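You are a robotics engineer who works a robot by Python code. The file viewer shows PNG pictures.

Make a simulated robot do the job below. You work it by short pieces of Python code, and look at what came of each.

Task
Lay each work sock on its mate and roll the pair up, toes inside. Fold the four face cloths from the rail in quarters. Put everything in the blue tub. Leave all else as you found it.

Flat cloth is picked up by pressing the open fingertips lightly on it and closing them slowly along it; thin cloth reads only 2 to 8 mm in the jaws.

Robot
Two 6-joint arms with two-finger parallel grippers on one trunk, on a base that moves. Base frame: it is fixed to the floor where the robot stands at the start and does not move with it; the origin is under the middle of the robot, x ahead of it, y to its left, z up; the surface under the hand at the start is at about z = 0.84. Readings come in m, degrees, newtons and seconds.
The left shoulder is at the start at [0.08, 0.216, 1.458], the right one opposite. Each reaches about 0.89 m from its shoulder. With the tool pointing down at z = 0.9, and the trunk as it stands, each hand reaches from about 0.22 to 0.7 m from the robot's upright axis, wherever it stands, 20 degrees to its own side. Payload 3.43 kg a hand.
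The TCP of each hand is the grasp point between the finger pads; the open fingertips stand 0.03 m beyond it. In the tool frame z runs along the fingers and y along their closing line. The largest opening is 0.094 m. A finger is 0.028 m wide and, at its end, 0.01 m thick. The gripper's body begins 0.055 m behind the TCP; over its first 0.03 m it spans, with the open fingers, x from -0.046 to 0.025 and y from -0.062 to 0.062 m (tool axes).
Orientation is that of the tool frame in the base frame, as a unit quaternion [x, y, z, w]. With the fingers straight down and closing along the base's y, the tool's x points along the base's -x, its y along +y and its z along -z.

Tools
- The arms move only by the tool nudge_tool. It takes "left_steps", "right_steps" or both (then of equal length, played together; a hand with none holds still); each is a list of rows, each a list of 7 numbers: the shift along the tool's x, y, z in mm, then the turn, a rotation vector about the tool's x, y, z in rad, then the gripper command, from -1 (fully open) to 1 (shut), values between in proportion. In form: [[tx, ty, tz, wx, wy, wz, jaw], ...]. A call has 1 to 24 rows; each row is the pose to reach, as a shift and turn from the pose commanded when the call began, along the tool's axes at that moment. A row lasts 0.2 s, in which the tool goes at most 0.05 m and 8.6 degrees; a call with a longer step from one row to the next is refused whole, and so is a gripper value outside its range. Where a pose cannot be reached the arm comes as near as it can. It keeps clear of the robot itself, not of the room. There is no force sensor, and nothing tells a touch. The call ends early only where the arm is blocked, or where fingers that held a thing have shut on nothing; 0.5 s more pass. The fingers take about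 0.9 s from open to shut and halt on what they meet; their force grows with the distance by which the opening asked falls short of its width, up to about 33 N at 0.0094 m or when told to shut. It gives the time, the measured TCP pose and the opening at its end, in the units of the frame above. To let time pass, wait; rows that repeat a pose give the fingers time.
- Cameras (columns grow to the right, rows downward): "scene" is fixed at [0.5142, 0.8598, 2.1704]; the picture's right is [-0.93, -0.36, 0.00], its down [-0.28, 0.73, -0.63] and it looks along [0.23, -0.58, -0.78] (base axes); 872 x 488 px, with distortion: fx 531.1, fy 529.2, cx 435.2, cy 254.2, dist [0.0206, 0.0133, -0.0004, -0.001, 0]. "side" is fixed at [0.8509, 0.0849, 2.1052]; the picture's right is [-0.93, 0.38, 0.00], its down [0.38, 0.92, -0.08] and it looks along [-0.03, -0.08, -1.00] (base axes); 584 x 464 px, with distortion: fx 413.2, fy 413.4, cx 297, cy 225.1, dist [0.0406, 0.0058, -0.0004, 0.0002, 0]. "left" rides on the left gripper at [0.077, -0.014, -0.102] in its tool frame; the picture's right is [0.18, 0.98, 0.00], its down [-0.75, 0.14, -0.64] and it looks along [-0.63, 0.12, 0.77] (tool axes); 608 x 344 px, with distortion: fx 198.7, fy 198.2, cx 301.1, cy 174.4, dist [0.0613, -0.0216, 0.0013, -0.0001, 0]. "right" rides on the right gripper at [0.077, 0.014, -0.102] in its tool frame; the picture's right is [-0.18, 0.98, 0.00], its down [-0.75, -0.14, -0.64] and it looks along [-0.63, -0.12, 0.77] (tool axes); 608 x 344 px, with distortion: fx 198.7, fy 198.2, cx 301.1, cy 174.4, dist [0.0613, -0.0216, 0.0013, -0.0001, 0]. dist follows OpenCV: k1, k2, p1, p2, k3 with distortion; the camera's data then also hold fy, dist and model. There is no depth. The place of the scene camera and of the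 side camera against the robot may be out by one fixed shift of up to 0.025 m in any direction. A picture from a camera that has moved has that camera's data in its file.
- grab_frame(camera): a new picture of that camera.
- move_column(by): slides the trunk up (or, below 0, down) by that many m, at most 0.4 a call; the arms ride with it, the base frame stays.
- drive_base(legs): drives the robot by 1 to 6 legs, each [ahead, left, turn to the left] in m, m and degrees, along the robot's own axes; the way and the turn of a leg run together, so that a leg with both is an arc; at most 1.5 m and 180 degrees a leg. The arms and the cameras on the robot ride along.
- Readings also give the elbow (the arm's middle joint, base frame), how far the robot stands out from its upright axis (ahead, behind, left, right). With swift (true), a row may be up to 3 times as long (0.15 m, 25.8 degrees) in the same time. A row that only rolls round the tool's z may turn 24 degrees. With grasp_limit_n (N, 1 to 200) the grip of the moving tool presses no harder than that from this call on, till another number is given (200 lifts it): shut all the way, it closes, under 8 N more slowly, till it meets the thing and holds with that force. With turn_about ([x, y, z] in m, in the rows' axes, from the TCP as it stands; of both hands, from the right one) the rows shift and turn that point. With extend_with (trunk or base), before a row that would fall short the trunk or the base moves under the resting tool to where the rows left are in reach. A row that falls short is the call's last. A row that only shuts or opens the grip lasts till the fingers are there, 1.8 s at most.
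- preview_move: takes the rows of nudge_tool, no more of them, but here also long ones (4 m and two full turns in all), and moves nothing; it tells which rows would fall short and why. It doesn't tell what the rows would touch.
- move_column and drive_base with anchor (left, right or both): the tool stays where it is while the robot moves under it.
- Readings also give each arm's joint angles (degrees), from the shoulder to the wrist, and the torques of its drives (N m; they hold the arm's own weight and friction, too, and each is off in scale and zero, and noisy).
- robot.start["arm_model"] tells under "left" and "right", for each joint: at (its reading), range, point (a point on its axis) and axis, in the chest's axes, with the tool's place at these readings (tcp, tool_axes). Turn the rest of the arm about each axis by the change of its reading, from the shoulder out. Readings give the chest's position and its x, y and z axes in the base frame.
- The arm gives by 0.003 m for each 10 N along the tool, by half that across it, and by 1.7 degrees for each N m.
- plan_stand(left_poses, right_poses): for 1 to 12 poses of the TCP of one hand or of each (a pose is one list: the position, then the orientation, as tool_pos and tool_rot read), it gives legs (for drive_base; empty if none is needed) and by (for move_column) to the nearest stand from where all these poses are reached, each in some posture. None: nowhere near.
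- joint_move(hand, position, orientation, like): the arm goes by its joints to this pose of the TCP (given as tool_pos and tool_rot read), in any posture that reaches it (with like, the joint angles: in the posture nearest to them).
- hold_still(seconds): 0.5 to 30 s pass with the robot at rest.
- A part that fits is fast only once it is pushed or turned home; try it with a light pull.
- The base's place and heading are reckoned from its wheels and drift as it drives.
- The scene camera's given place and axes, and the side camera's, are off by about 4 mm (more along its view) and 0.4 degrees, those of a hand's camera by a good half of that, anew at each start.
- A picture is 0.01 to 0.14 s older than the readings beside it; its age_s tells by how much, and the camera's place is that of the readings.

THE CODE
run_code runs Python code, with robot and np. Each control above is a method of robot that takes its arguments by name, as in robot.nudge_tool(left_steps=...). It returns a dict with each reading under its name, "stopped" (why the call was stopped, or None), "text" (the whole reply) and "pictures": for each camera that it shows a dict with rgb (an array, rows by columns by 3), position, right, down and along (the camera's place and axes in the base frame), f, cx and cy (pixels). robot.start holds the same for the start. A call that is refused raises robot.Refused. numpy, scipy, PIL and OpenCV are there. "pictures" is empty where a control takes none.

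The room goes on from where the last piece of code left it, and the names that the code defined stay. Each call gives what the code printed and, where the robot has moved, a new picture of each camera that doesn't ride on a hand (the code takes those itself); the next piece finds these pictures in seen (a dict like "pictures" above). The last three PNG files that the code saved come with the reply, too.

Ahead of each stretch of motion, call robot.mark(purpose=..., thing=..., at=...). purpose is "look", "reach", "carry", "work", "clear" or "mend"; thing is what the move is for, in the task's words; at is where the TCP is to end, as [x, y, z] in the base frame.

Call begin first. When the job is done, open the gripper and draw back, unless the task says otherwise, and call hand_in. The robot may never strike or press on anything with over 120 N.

Request:
begin()

```text
The code runs in /workdir/runs/start0.
t: 0.0
left_tool_pos: [0.485, 0.2906, 0.9998]
left_tool_rot: [0.0, 1.0, 0.0, 0.0]
left_opening: 0.094
left_joint angles: [10.5, 11.1, 0.0, 102.9, 0.0, -113.9, -10.5]
left_joint torques: [0.92, 12.67, 0.57, 5.82, -0.04, -0.22, 0.16]
left_elbow: [0.185, 0.235, 1.11]
right_tool_pos: [0.5991, -0.2377, 0.9993]
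right_tool_rot: [0.001, 1.0, 0.0, -0.001]
right_opening: 0.094
right_joint angles: [2.4, 28.2, 0.0, 77.2, 0.0, -105.5, -2.4]
right_joint torques: [-0.51, 20.82, 0.78, 7.7, 0.2, -0.16, 0.07]
right_elbow: [0.2841, -0.224, 1.156]
trunk travel left (down, up): [-0.79, 0.05]
robot x, y, heading: [-0.0015, 0.0006, 0.1]
stands out: [0.64, 0.33, 0.35, 0.3]
chest position: [0.0004, -0.0, 1.4581]
chest axes: [[1.0, 0.0, -0.0003], [0.0, 1.0, 0.0], [0.0003, 0.0, 1.0]]
at 0 s; pictures: scene, side
```

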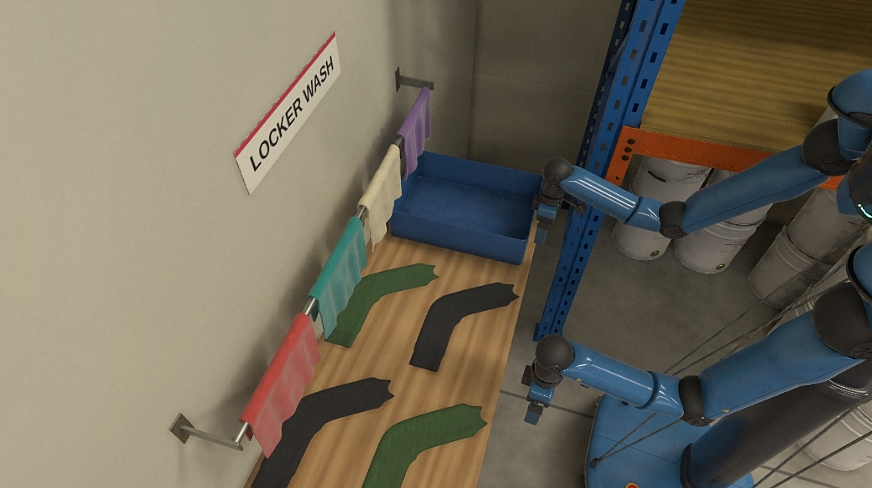

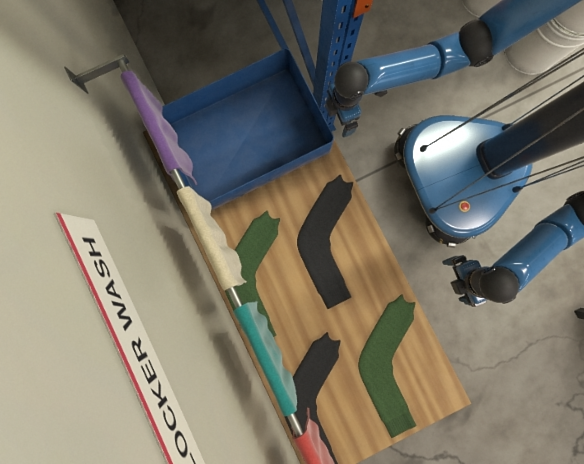

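```python
import numpy as np, cv2, json
from PIL import Image
s=robot.start
for k,v in s.items():
    if k!='pictures': print(k, v)
for k,v in s['pictures'].items():
    print(k,{a:(b if a!='rgb' else b.shape) for a,b in v.items()})
P0={}
for c in ['scene','side','left','right']:
    r=robot.grab_frame(camera=c)
    P0[c]=r['pictures'][c]
    print(c,{a:(b if a!='rgb' else b.shape) for a,b in P0[c].items()})
def up(a,k=2): return cv2.resize(a,None,fx=k,fy=k,interpolation=cv2.INTER_CUBIC)
Image.fromarray(up(np.vstack([P0['left']['rgb'],P0['right']['rgb']]))).save('h.png')
Image.fromarray(up(P0['scene']['rgb'])).save('sc.png')
Image.fromarray(up(P0['side']['rgb'],3)).save('si.png')
import time
```

```text
stopped None
text t: 0.0
left_tool_pos: [0.485, 0.2906, 0.9998]
left_tool_rot: [0.0, 1.0, 0.0, 0.0]
left_opening: 0.094
left_joint angles: [10.5, 11.1, 0.0, 102.9, 0.0, -113.9, -10.5]
left_joint torques: [0.92, 12.67, 0.57, 5.82, -0.04, -0.22, 0.16]
left_elbow: [0.185, 0.235, 1.11]
right_tool_pos: [0.5991, -0.2377, 0.9993]
right_tool_rot: [0.001, 1.0, 0.0, -0.001]
right_opening: 0.094
right_joint angles: [2.4, 28.2, 0.0, 77.2, 0.0, -105.5, -2.4]
right_joint torques: [-0.51, 20.82, 0.78, 7.7, 0.2, -0.16, 0.07]
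right_elbow: [0.2841, -0.224, 1.156]
trunk travel left (down, up): [-0.79, 0.05]
robot x, y, heading: [-0.0015, 0.0006, 0.1]
stands out: [0.64, 0.33, 0.35, 0.3]
chest position: [0.0004, -0.0, 1.4581]
chest axes: [[1.0, 0.0, -0.0003], [0.0, 1.0, 0.0], [0.0003, 0.0, 1.0]]
t 0.0
left_tool_pos [0.485, 0.2906, 0.9998]
left_tool_rot [0.0, 1.0, 0.0, 0.0]
left_opening 0.094
left_joint angles [10.5, 11.1, 0.0, 102.9, 0.0, -113.9, -10.5]
left_joint torques [0.92, 12.67, 0.57, 5.82, -0.04, -0.22, 0.16]
left_elbow [0.185, 0.235, 1.11]
right_tool_pos [0.5991, -0.2377, 0.9993]
right_tool_rot [0.001, 1.0, 0.0, -0.001]
right_opening 0.094
right_joint angles [2.4, 28.2, 0.0, 77.2, 0.0, -105.5, -2.4]
right_joint torques [-0.51, 20.82, 0.78, 7.7, 0.2, -0.16, 0.07]
right_elbow [0.2841, -0.224, 1.156]
trunk travel left (down, up) [-0.79, 0.05]
robot x, y, heading [-0.0015, 0.0006, 0.1]
stands out [0.64, 0.33, 0.35, 0.3]
chest position [0.0004, -0.0, 1.4581]
chest axes [[1.0, 0.0, -0.0003], [0.0, 1.0, 0.0], [0.0003, 0.0, 1.0]]
arm_model {'left': {'at': [10.48, 11.13, 0.0, 102.86, -0.03, -113.94, -10.48], 'range': [[-107.0, 107.0], [-66.0, 124.0], [0.0, 0.0], [2.0, 147.0], [-164.0, 164.0], [-115.0, 115.0], [-172.0, 172.0]], 'point': [[0.0796, 0.2156, 0.1021], [0.0796, 0.2156, 0.0002], [0.1003, 0.2194, -0.1064], [0.1842, 0.235, -0.3482], [0.2903, 0.2546, -0.3407], [0.4843, 0.2905, -0.2528], [0.4844, 0.2905, -0.3228]], 'axis': [[-0.0003, 0.0, 1.0], [0.1819, -0.9833, 0.0], [0.0, 0.0, 0.0], [0.1819, -0.9833, 0.0], [-0.8982, -0.1662, -0.4069], [0.1821, -0.9833, -0.0005], [-0.001, -0.0007, 1.0]], 'slides': [False, False, False, False, False, False, False], 'tcp': [0.4845, 0.2906, -0.4578], 'tool_axes': [[-1.0, -0.0003, -0.001], [-0.0003, 1.0, 0.0007], [0.001, 0.0007, -1.0]]}, 'right': {'at': [2.44,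 28.16, 0.0, 77.19, 0.01, -105.45, -2.36], 'range': [[-107.0, 107.0], [-66.0, 124.0], [0.0, 0.0], [2.0, 147.0], [-164.0, 164.0], [-115.0, 115.0], [-172.0, 172.0]], 'point': [[0.0796, -0.2157, 0.1021], [0.0796, -0.2156, 0.0002], [0.1309, -0.2178, -0.0956], [0.2832, -0.2243, -0.3018], [0.3909, -0.2289, -0.3105], [0.5989, -0.2378, -0.2533], [0.5988, -0.2378, -0.3233]], 'axis': [[0.0003, 0.0, -1.0], [-0.0426, -0.9991, 0.0], [0.0, 0.0, 0.0], [-0.0426, -0.9991, 0.0], [0.9634, -0.0411, 0.265], [-0.0425, -0.9991, -0.0002], [-0.0015, 0.0003, -1.0]], 'slides': [False, False, False, False, False, False, False], 'tcp': [0.5986, -0.2377, -0.4583], 'tool_axes': [[-1.0, 0.0014, 0.0015], [0.0014, 1.0, 0.0003], [-0.0015, 0.0003, -1.0]]}}
scene {'position': array([0.5142, 0.8598, 2.1704]), 'right': array([-0.9327, -0.3605,  0.    ]), 'down': array([-0.2809,  0.7268, -0.6268]), 'along': array([ 0.226 , -0.5846, -0.7792]), 'f': 531.1, 'cx': 435.2, 'cy': 254.2, 'fy': 529.2, 'dist': array([ 0.0206,  0.0133, -0.0004, -0.001 ,  0.    ]), 'model': 'radial', 'age_s': 0.098, 'rgb': (488, 872, 3)}
right {'position': array([ 0.5221, -0.2232,  1.1016]), 'right': array([ 1.863e-01,  9.825e-01, -4.000e-04]), 'down': array([ 0.7553, -0.1429,  0.6396]), 'along': array([ 0.6283, -0.1196, -0.7687]), 'f': 198.7, 'cx': 301.1, 'cy': 174.4, 'fy': 198.2, 'dist': array([ 0.0613, -0.0216,  0.0013, -0.0001,  0.    ]), 'model': 'radial', 'age_s': 0.115, 'rgb': (344, 608, 3)}
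left {'position': array([0.4076, 0.2763, 1.1003]), 'right': array([-1.834e-01,  9.831e-01,  5.000e-04]), 'down': array([0.7541, 0.1403, 0.6416]), 'along': array([ 0.6306,  0.1181, -0.7671]), 'f': 198.7, 'cx': 301.1, 'cy': 174.4, 'fy': 198.2, 'dist': array([ 0.0613, -0.0216,  0.0013, -0.0001,  0.    ]), 'model': 'radial', 'age_s': 0.117, 'rgb': (344, 608, 3)}
side {'position': array([0.8509, 0.0849, 2.1052]), 'right': array([-0.9254,  0.379 ,  0.    ]), 'down': array([ 0.3776,  0.9221, -0.0847]), 'along': array([-0.0321, -0.0784, -0.9964]), 'f': 413.2, 'cx': 297.0, 'cy': 225.1, 'fy': 413.4, 'dist': array([ 0.0406,  0.0058, -0.0004,  0.0002,  0.    ]), 'model': 'radial', 'age_s': 0.103, 'rgb': (464, 584, 3)}
scene {'position': array([0.5142, 0.8598, 2.1704]), 'right': array([-0.9327, -0.3605,  0.    ]), 'down': array([-0.2809,  0.7268, -0.6268]), 'along': array([ 0.226 , -0.5846, -0.7792]), 'f': 531.1, 'cx': 435.2, 'cy': 254.2, 'fy': 529.2, 'dist': array([ 0.0206,  0.0133, -0.0004, -0.001 ,  0.    ]), 'model': 'radial', 'age_s': 0.098, 'rgb': (488, 872, 3)}
side {'position': array([0.8509, 0.0849, 2.1052]), 'right': array([-0.9254,  0.379 ,  0.    ]), 'down': array([ 0.3776,  0.9221, -0.0847]), 'along': array([-0.0321, -0.0784, -0.9964]), 'f': 413.2, 'cx': 297.0, 'cy': 225.1, 'fy': 413.4, 'dist': array([ 0.0406,  0.0058, -0.0004,  0.0002,  0.    ]), 'model': 'radial', 'age_s': 0.103, 'rgb': (464, 584, 3)}
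left {'position': array([0.4076, 0.2763, 1.1003]), 'right': array([-1.834e-01,  9.831e-01,  5.000e-04]), 'down': array([0.7541, 0.1403, 0.6416]), 'along': array([ 0.6306,  0.1181, -0.7671]), 'f': 198.7, 'cx': 301.1, 'cy': 174.4, 'fy': 198.2, 'dist': array([ 0.0613, -0.0216,  0.0013, -0.0001,  0.    ]), 'model': 'radial', 'age_s': 0.117, 'rgb': (344, 608, 3)}
right {'position': array([ 0.5221, -0.2232,  1.1016]), 'right': array([ 1.863e-01,  9.825e-01, -4.000e-04]), 'down': array([ 0.7553, -0.1429,  0.6396]), 'along': array([ 0.6283, -0.1196, -0.7687]), 'f': 198.7, 'cx': 301.1, 'cy': 174.4, 'fy': 198.2, 'dist': array([ 0.0613, -0.0216,  0.0013, -0.0001,  0.    ]), 'model': 'radial', 'age_s': 0.115, 'rgb': (344, 608, 3)}
at 0 s; pictures: h.png, sc.png, si.png
```

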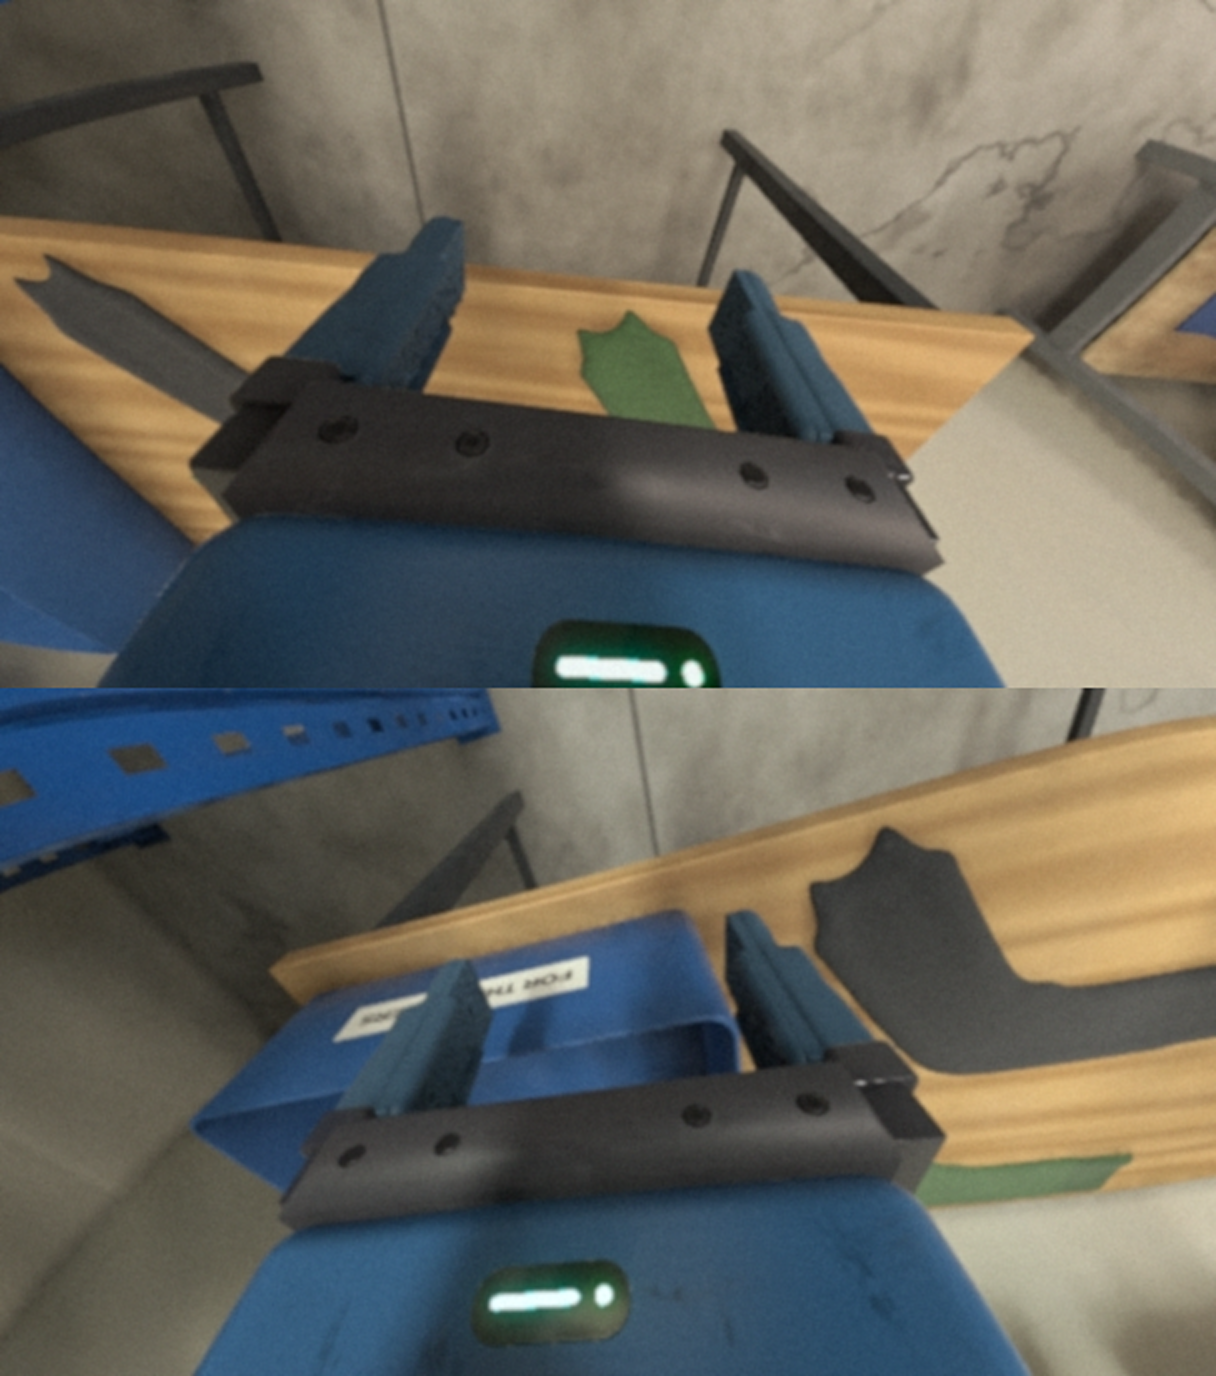

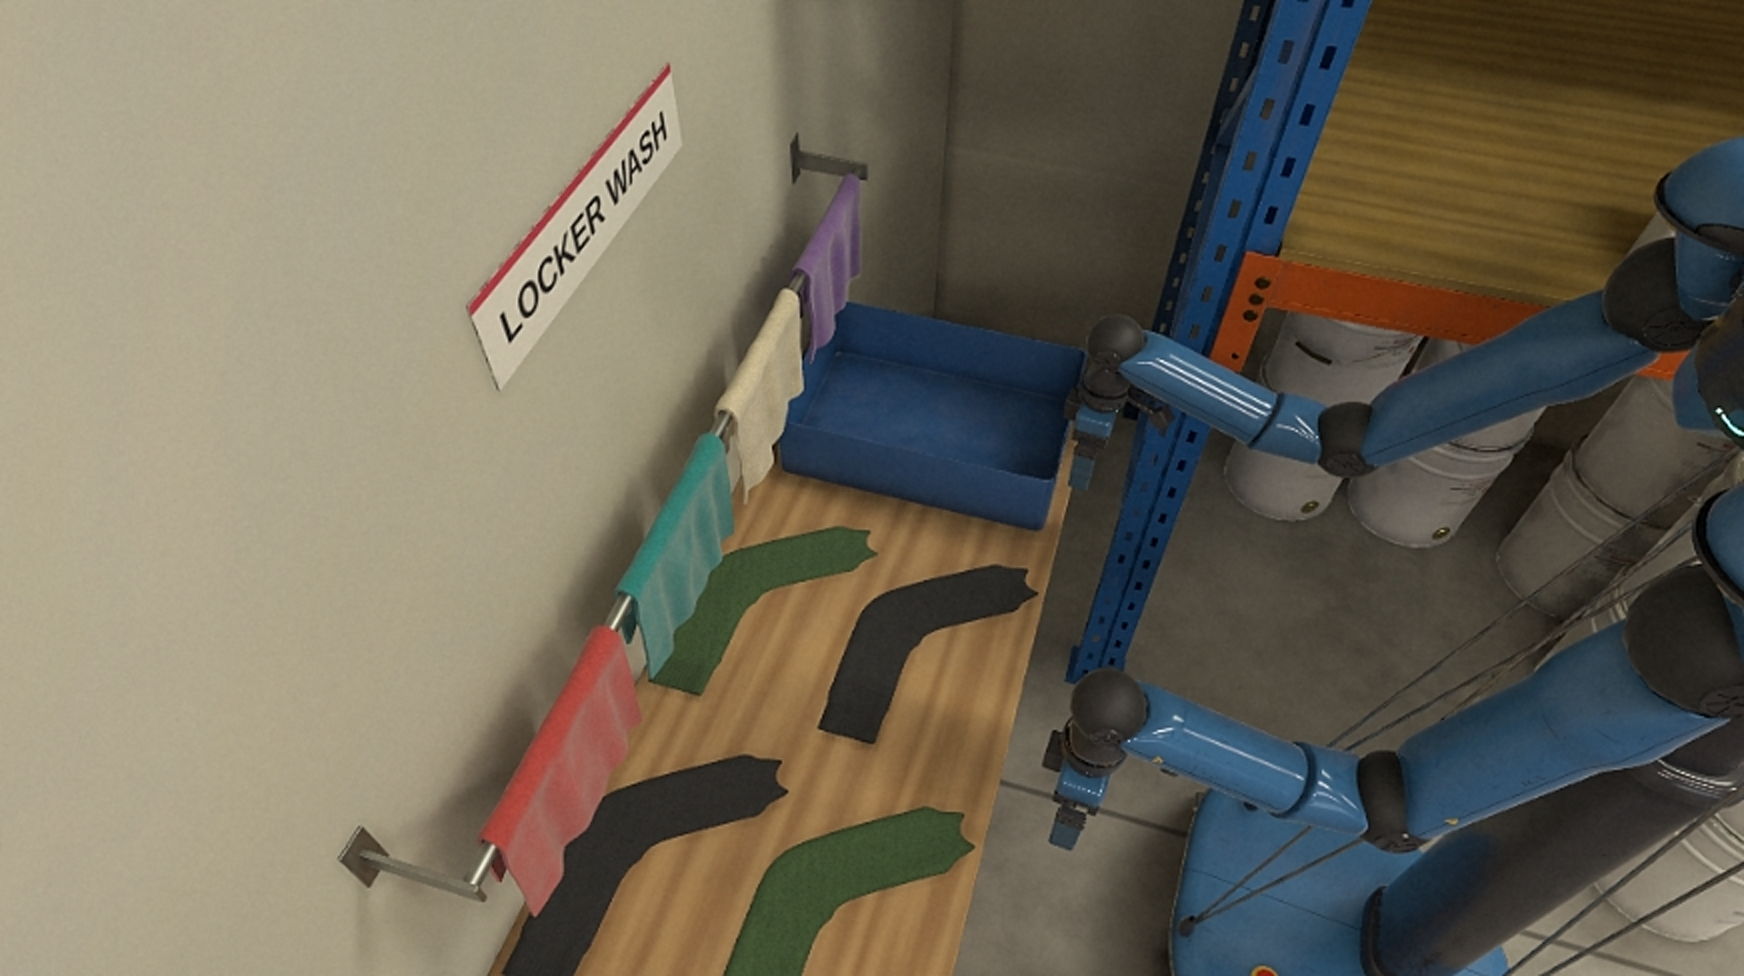

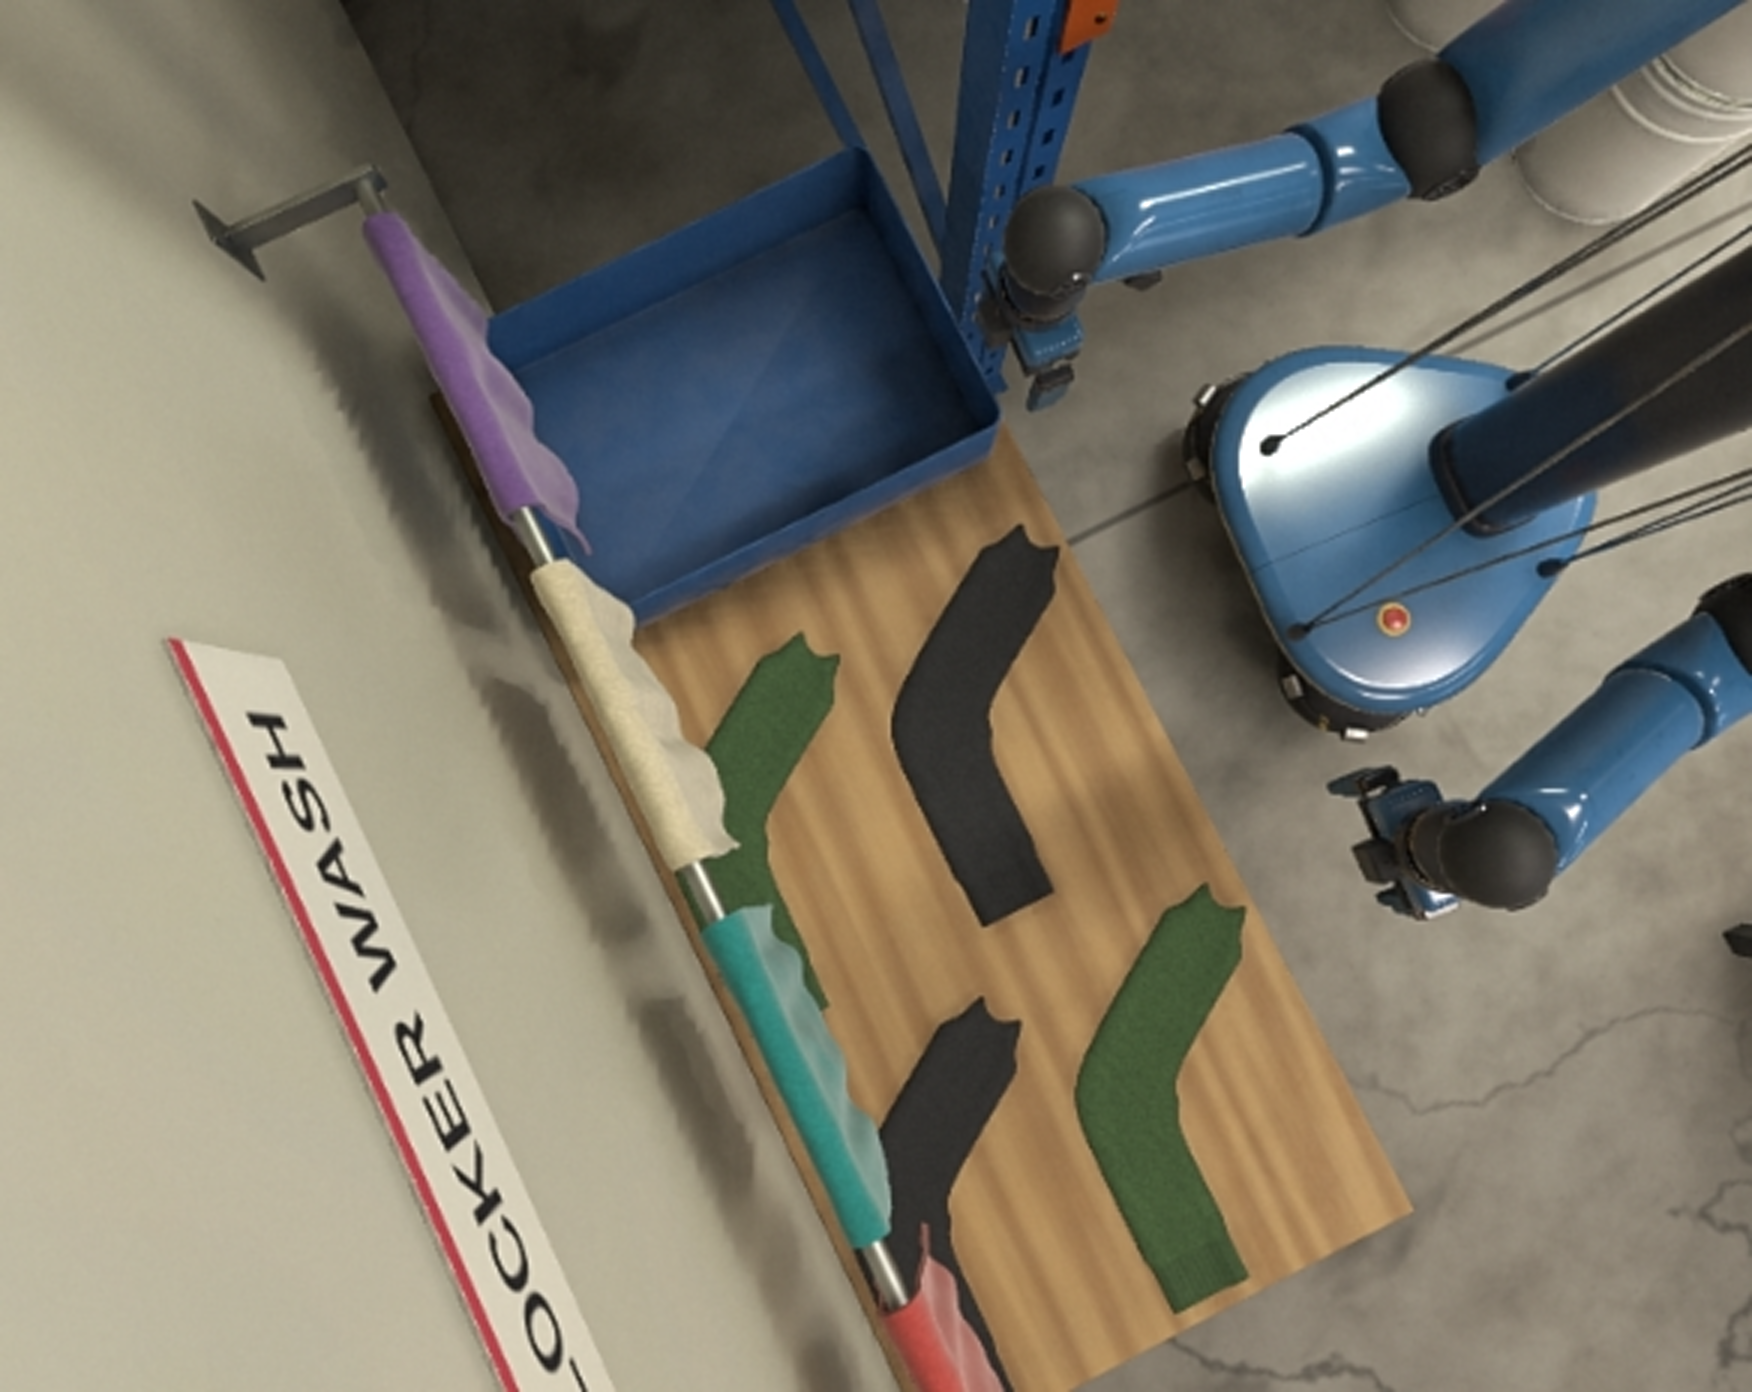

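```python
from scipy.spatial.transform import Rotation as Rot
def Kof(p): return np.array([[p['f'],0,p['cx']],[0,p.get('fy',p['f']),p['cy']],[0,0,1.]])
def Rof(p):
    R=np.array([p['right'],p['down'],p['along']],float)
    u,_,vt=np.linalg.svd(R); return u@vt
def ray(p,uv):
    uv=np.array(uv,float).reshape(-1,1,2)
    n=cv2.undistortPoints(uv,Kof(p),np.array(p['dist'],float)).reshape(-1,2)
    d=np.c_[n,np.ones(len(n))]@Rof(p)
    return d/np.linalg.norm(d,axis=1,keepdims=True)
def onz(p,uv,z):
    d=ray(p,uv); o=np.array(p['position'],float)
    return (o+d*((z-o[2])/d[:,2])[:,None]).squeeze()
def onplane(p,uv,ax,val):
    d=ray(p,uv); o=np.array(p['position'],float)
    return (o+d*((val-o[ax])/d[:,ax])[:,None]).squeeze()
def proj(p,X):
    X=np.array(X,float).reshape(-1,3)
    c=(X-np.array(p['position']))@Rof(p).T
    z=np.where(c[:,2]>1e-4,c[:,2],np.nan)
    x=c[:,0]/z;y=c[:,1]/z
    k1,k2,p1,p2,k3=p['dist']; r2=x*x+y*y
    bad=r2>3.6
    f=1+k1*r2+k2*r2*r2+k3*r2**3
    xd=x*f+2*p1*x*y+p2*(r2+2*x*x); yd=y*f+p1*(r2+2*y*y)+2*p2*x*y
    o=np.c_[p['f']*xd+p['cx'],p.get('fy',p['f'])*yd+p['cy']]
    o[bad]=np.nan
    return o
def tri(obs):
    A=np.zeros((3,3));b=np.zeros(3);L=[]
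    for p,uv in obs:
        d=ray(p,uv)[0];o=np.array(p['position'],float)
        M=np.eye(3)-np.outer(d,d);A+=M;b+=M@o;L.append((M,o))
    X=np.linalg.solve(A,b)
    return X,[round(float(np.linalg.norm(M@(X-o))),4) for M,o in L]
np.set_printoptions(precision=4,suppress=True)
sc,si,L,Rr=P0['scene'],P0['side'],P0['left'],P0['right']
def f2(u,v): return ((u+.5)/2-.5,(v+.5)/2-.5)
def f3(u,v): return ((u+.5)/3-.5,(v+.5)/3-.5)
pts={'blackA toe1':((1026,569),(1021,524)),'blackA toe2':((1037,593),(1060,547)),
'blackA cuff1':((818,728),(984,927)),'blackA cuff2':((873,744),(1053,891)),
'greenF toe1':((868,531),(802,631)),'greenF toe2':((878,553),(840,655)),
'blackF toe1':((781,760),(983,996)),'blackF toe2':((788,792),(1022,1021)),
'greenN toe1':((962,813),(1206,882)),'greenN toe2':((975,847),(1246,907)),
'greenF cuff':((699,695),(829,1006)),
'rail R end':((855,172),(368,184)),
'purple-left end':((797,272),(521,510)),
'cream right':((790,291),(549,565)),
'cream left':((725,413),(692,866)),
'teal right':((711,436),(720,920)),
'teal left':((626,596),(872,1243)),
'red right':((607,628),(898,1308)),
'tub near-left top':((1055,480),(998,420)),
'tub near-right top':((1086,350),(860,147)),
'plate':((795,158),(228,241)),
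'sign1':((668,63),(170,637)),'sign2':((682,146),(283,660)),
'purple corner':((812,360),(590,553)),'cream corner':((745,502),(739,847)),
}
for k,(a,b) in pts.items():
    print(k,*tri([(sc,f2(*a)),(si,f3(*b))]))
print('hand cams')
print('blackA toe1',tri([(L,f2(17,281)),(Rr,f2(811,885-688))]))
print('blackA toe2',tri([(L,f2(48,256)),(Rr,f2(885,827-688))]))
for z in (.84,):
  print(onz(L,[f2(17,281),f2(48,256),f2(579,331),f2(630,311)],z))
  print(onz(Rr,[f2(811,885-688),f2(885,827-688)],z))
def ortho(p,z=0.84,xr=(0.5,1.25),yr=(-0.75,0.75),res=0.001):
    xs=np.arange(xr[1],xr[0],-res); ys=np.arange(yr[1],yr[0],-res)
    X,Y=np.meshgrid(xs,ys,indexing='ij')
    uv=proj(p,np.c_[X.ravel(),Y.ravel(),np.full(X.size,z)]).reshape(X.shape+(2,))
    uv=np.nan_to_num(uv,nan=-10).astype(np.float32)
    return cv2.remap(p['rgb'],uv[...,0],uv[...,1],cv2.INTER_CUBIC)
def grid(im,xr,yr,res,step=0.1):
    im=im.copy();ov=im.copy()
    for x in np.arange(np.ceil(xr[0]/step)*step,xr[1],step):
        r=int(round((xr[1]-x)/res));cv2.line(ov,(0,r),(im.shape[1],r),(255,255,255),1)
    for y in np.arange(np.ceil(yr[0]/step)*step,yr[1],step):
        c=int(round((yr[1]-y)/res));cv2.line(ov,(c,0),(c,im.shape[0]),(255,255,255),1)
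    im=cv2.addWeighted(im,.65,ov,.35,0)
    for x in np.arange(np.ceil(xr[0]/step)*step,xr[1],step):
        r=int(round((xr[1]-x)/res));cv2.putText(im,'%.2f'%x,(2,r-2),0,.45,(255,255,0),1)
    for y in np.arange(np.ceil(yr[0]/step)*step,yr[1],step):
        c=int(round((yr[1]-y)/res));cv2.putText(im,'%.2f'%y,(c+2,12),0,.45,(255,255,0),1)
    return im
def og(p,z=0.84,xr=(0.5,1.25),yr=(-0.75,0.75),res=0.001,step=0.1): return grid(ortho(p,z,xr,yr,res),xr,yr,res,step)
def save(n,im): Image.fromarray(im).save(n)
save('o1.png',og(si));save('o2.png',og(sc))
```

```text
blackA toe1 [ 0.6313 -0.1074  0.8504] [0.0029, 0.0029]
blackA toe2 [ 0.6038 -0.0702  0.8509] [0.0028, 0.0028]
blackA cuff1 [0.823  0.254  0.8504] [0.0026, 0.0026]
blackA cuff2 [0.7451 0.2478 0.8471] [0.0024, 0.0024]
greenF toe1 [ 0.8816 -0.0898  0.8495] [0.0042, 0.0042]
greenF toe2 [ 0.8531 -0.053   0.8514] [0.0021, 0.0021]
blackF toe1 [0.8502 0.3157 0.8514] [0.0029, 0.0029]
blackF toe2 [0.8237 0.3529 0.8492] [0.0028, 0.0028]
greenN toe1 [0.6013 0.2972 0.8485] [0.0034, 0.0034]
greenN toe2 [0.5731 0.3343 0.8477] [0.0022, 0.0022]
greenF cuff [0.9959 0.2672 0.8516] [0.0039, 0.0039]
rail R end [ 1.0426 -0.4551  1.2304] [0.0052, 0.0052]
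purple-left end [ 1.0234 -0.1887  1.2434] [0.0037, 0.0037]
cream right [ 1.0168 -0.1451  1.246 ] [0.0015, 0.0015]
cream left [1.0013 0.0865 1.241 ] [0.001, 0.001]
teal right [0.9976 0.1283 1.2434] [0.0022, 0.0022]
teal left [0.9808 0.3644 1.2397] [0.0012, 0.0012]
red right [0.9791 0.4077 1.2419] [0.0003, 0.0003]
tub near-left top [ 0.6296 -0.1902  0.9689] [0.0022, 0.0022]
tub near-right top [ 0.6528 -0.4786  0.974 ] [0.0, 0.0]
plate [ 1.146  -0.4538  1.2304] [0.0012, 0.0012]
sign1 [ 1.1139 -0.0886  1.5732] [0.0018, 0.0018]
sign2 [ 1.1144 -0.0894  1.4728] [0.0008, 0.0008]
purple corner [ 1.0109 -0.1847  1.0879] [0.0001, 0.0001]
cream corner [0.9896 0.0875 1.0762] [0.0022, 0.0022]
hand cams
blackA toe1 (array([ 0.6346, -0.1103,  0.8411]), [0.0007, 0.0007])
blackA toe2 (array([ 0.6084, -0.074 ,  0.841 ]), [0.0009, 0.0009])
[[ 0.6346 -0.1116  0.84  ]
 [ 0.6081 -0.075   0.84  ]
 [ 0.6058  0.2936  0.84  ]
 [ 0.5788  0.3303  0.84  ]]
[[ 0.6359 -0.1095  0.84  ]
 [ 0.6097 -0.0731  0.84  ]]
at 0 s; pictures: o1.png, o2.png
```

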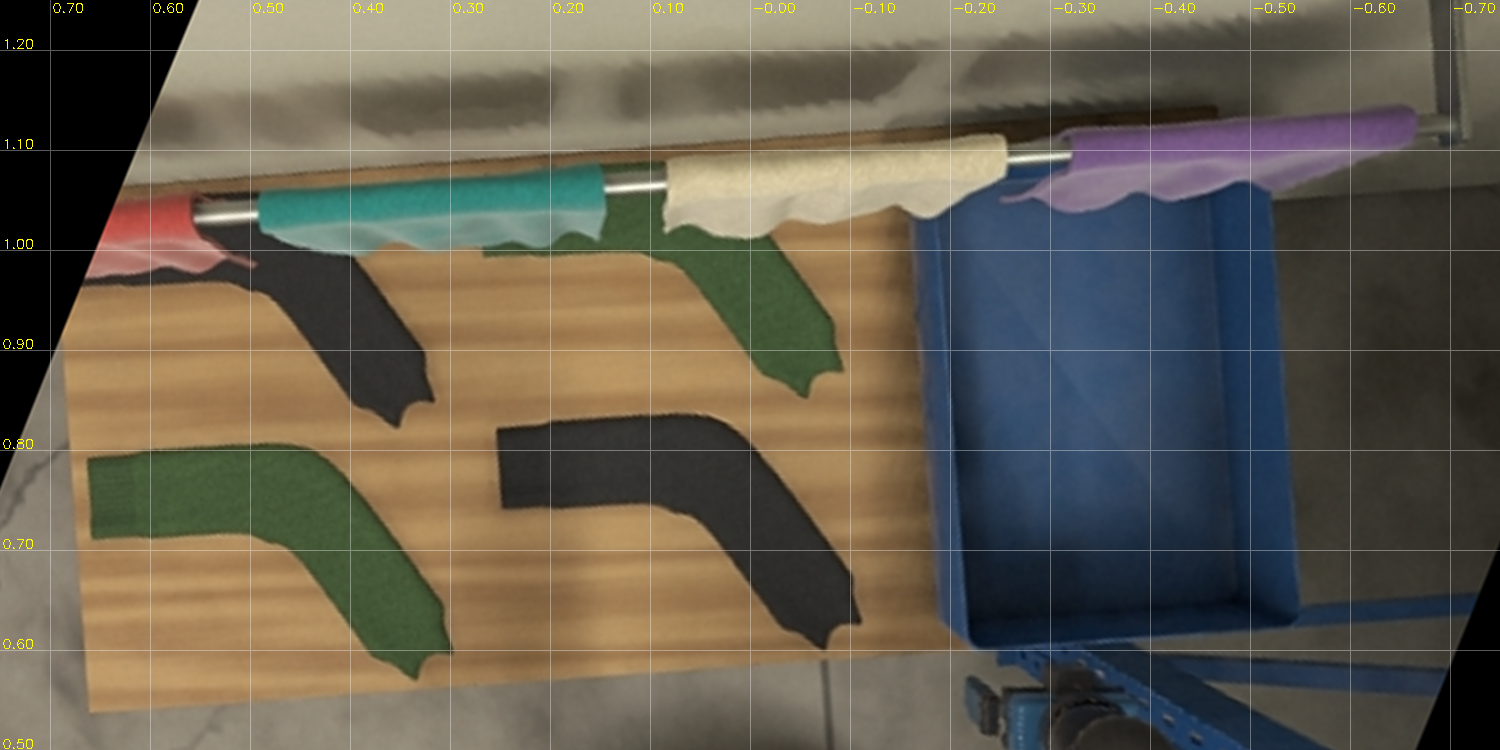

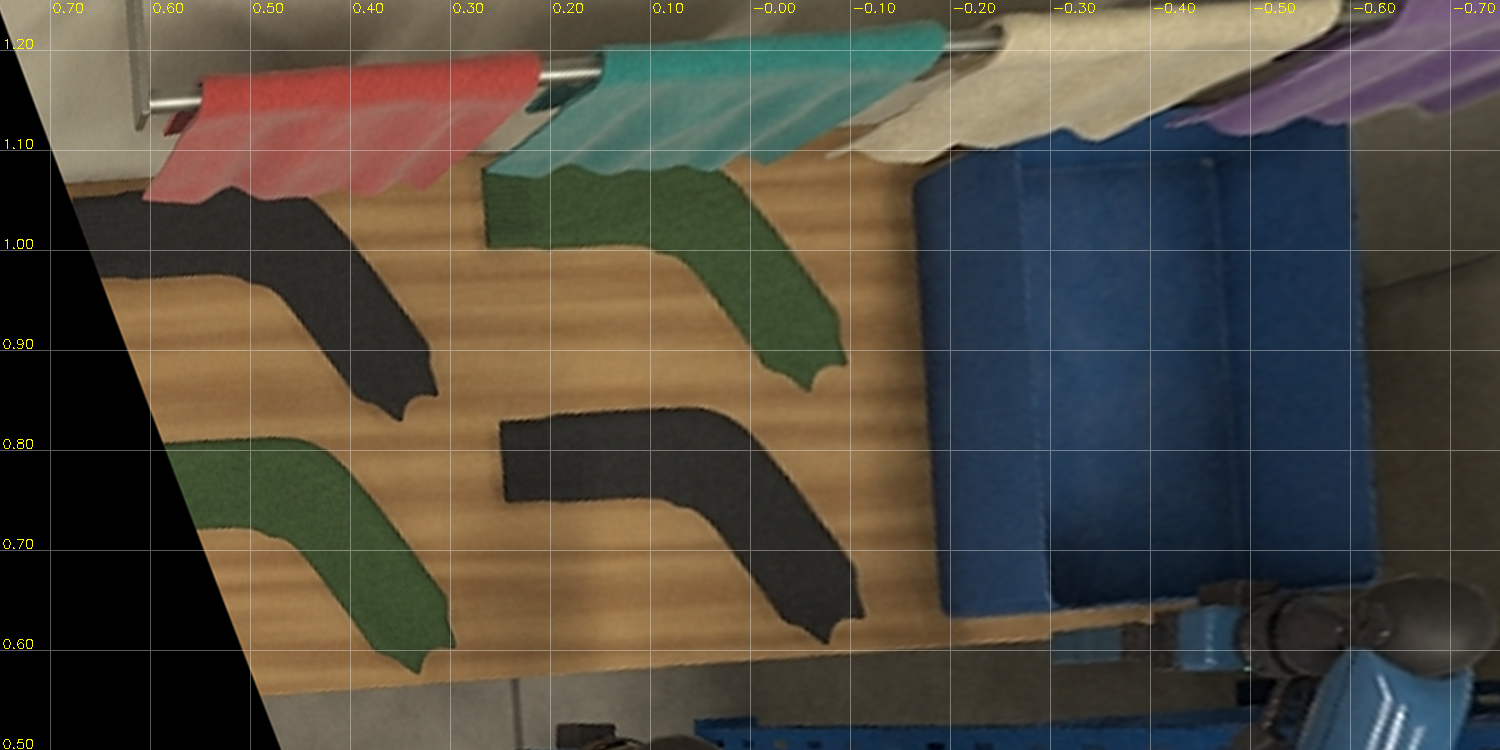

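```python
print('legs on floor L',onz(L,[f2(730,133),f2(258,70),f2(1150,150)],0.0))
print('leg on floor R',onz(Rr,[f2(517,795-688)],0.0), 'rack foot',onz(Rr,[f2(497,730-688),f2(487,690-688),f2(460,740-688)],0.0))
print('table corners',onz(L,[f2(1012,318),f2(1035,337),f2(0,232)],0.84),onz(Rr,[f2(270,970-688),f2(276,975-688)],0.84))
print('rack foot scene',onz(sc,[f2(1070,680),f2(1120,672),f2(1073,648)],0.0),'side',onz(si,[f3(1003,388)],0.0))
# upright: intersect bearings
for nm,p,uvs in [('side',si,[f3(968,0),f3(1000,0),f3(1045,0),f3(1095,60),f3(945,290)]),('scene',sc,[f2(1275,0),f2(1320,0),f2(1368,0),f2(1160,330),f2(1130,480)])]:
    d=ray(p,uvs); print(nm,np.degrees(np.arctan2(d[:,1],d[:,0])), p['position'])
save('o1.png',np.hstack([og(si,0.25,(-0.5,0.8),(-0.8,0.6),0.002),og(sc,0.25,(-0.5,0.8),(-0.8,0.6),0.002)]))
def crop(p,u0,v0,u1,v1,k=6,gain=1.0):
    a=p['rgb'][v0:v1,u0:u1]
    a=(255*np.clip((a/255.)**(1/gain),0,1)).astype(np.uint8)
    return up(a,k)
save('c1.png',crop(sc,160,60,460,488,3,1.3))
save('c2.png',np.vstack([crop(L,100,80,480,300,3,1.6),crop(Rr,120,80,500,300,3,1.6)]))
```

```text
legs on floor L [[ 0.5748  0.6249  0.    ]
 [ 0.6561 -0.4524  0.    ]
 [ 0.4259  1.6606  0.    ]]
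leg on floor R [ 0.6519 -0.4541  0.    ] rack foot [[ 0.531  -0.4571  0.    ]
 [ 0.4671 -0.4541  0.    ]
 [ 0.533  -0.5425  0.    ]]
table corners [[ 0.5322  0.6213  0.84  ]
 [ 0.5451  0.654   0.84  ]
 [ 0.5936 -0.0982  0.84  ]] [[ 0.6275 -0.4905  0.84  ]
 [ 0.632  -0.4893  0.84  ]]
rack foot scene [[ 0.5286 -0.4584  0.    ]
 [ 0.4254 -0.5212  0.    ]
 [ 0.5436 -0.5452  0.    ]] side [ 0.415  -0.4718  0.    ]
side [-117.8317 -120.1503 -123.3655 -128.0131 -118.4389] [0.8509 0.0849 2.1052]
scene [-89.5817 -91.6507 -93.7863 -88.5862 -89.4827] [0.5142 0.8598 2.1704]
at 0 s; pictures: o1.png, c1.png, c2.png
```

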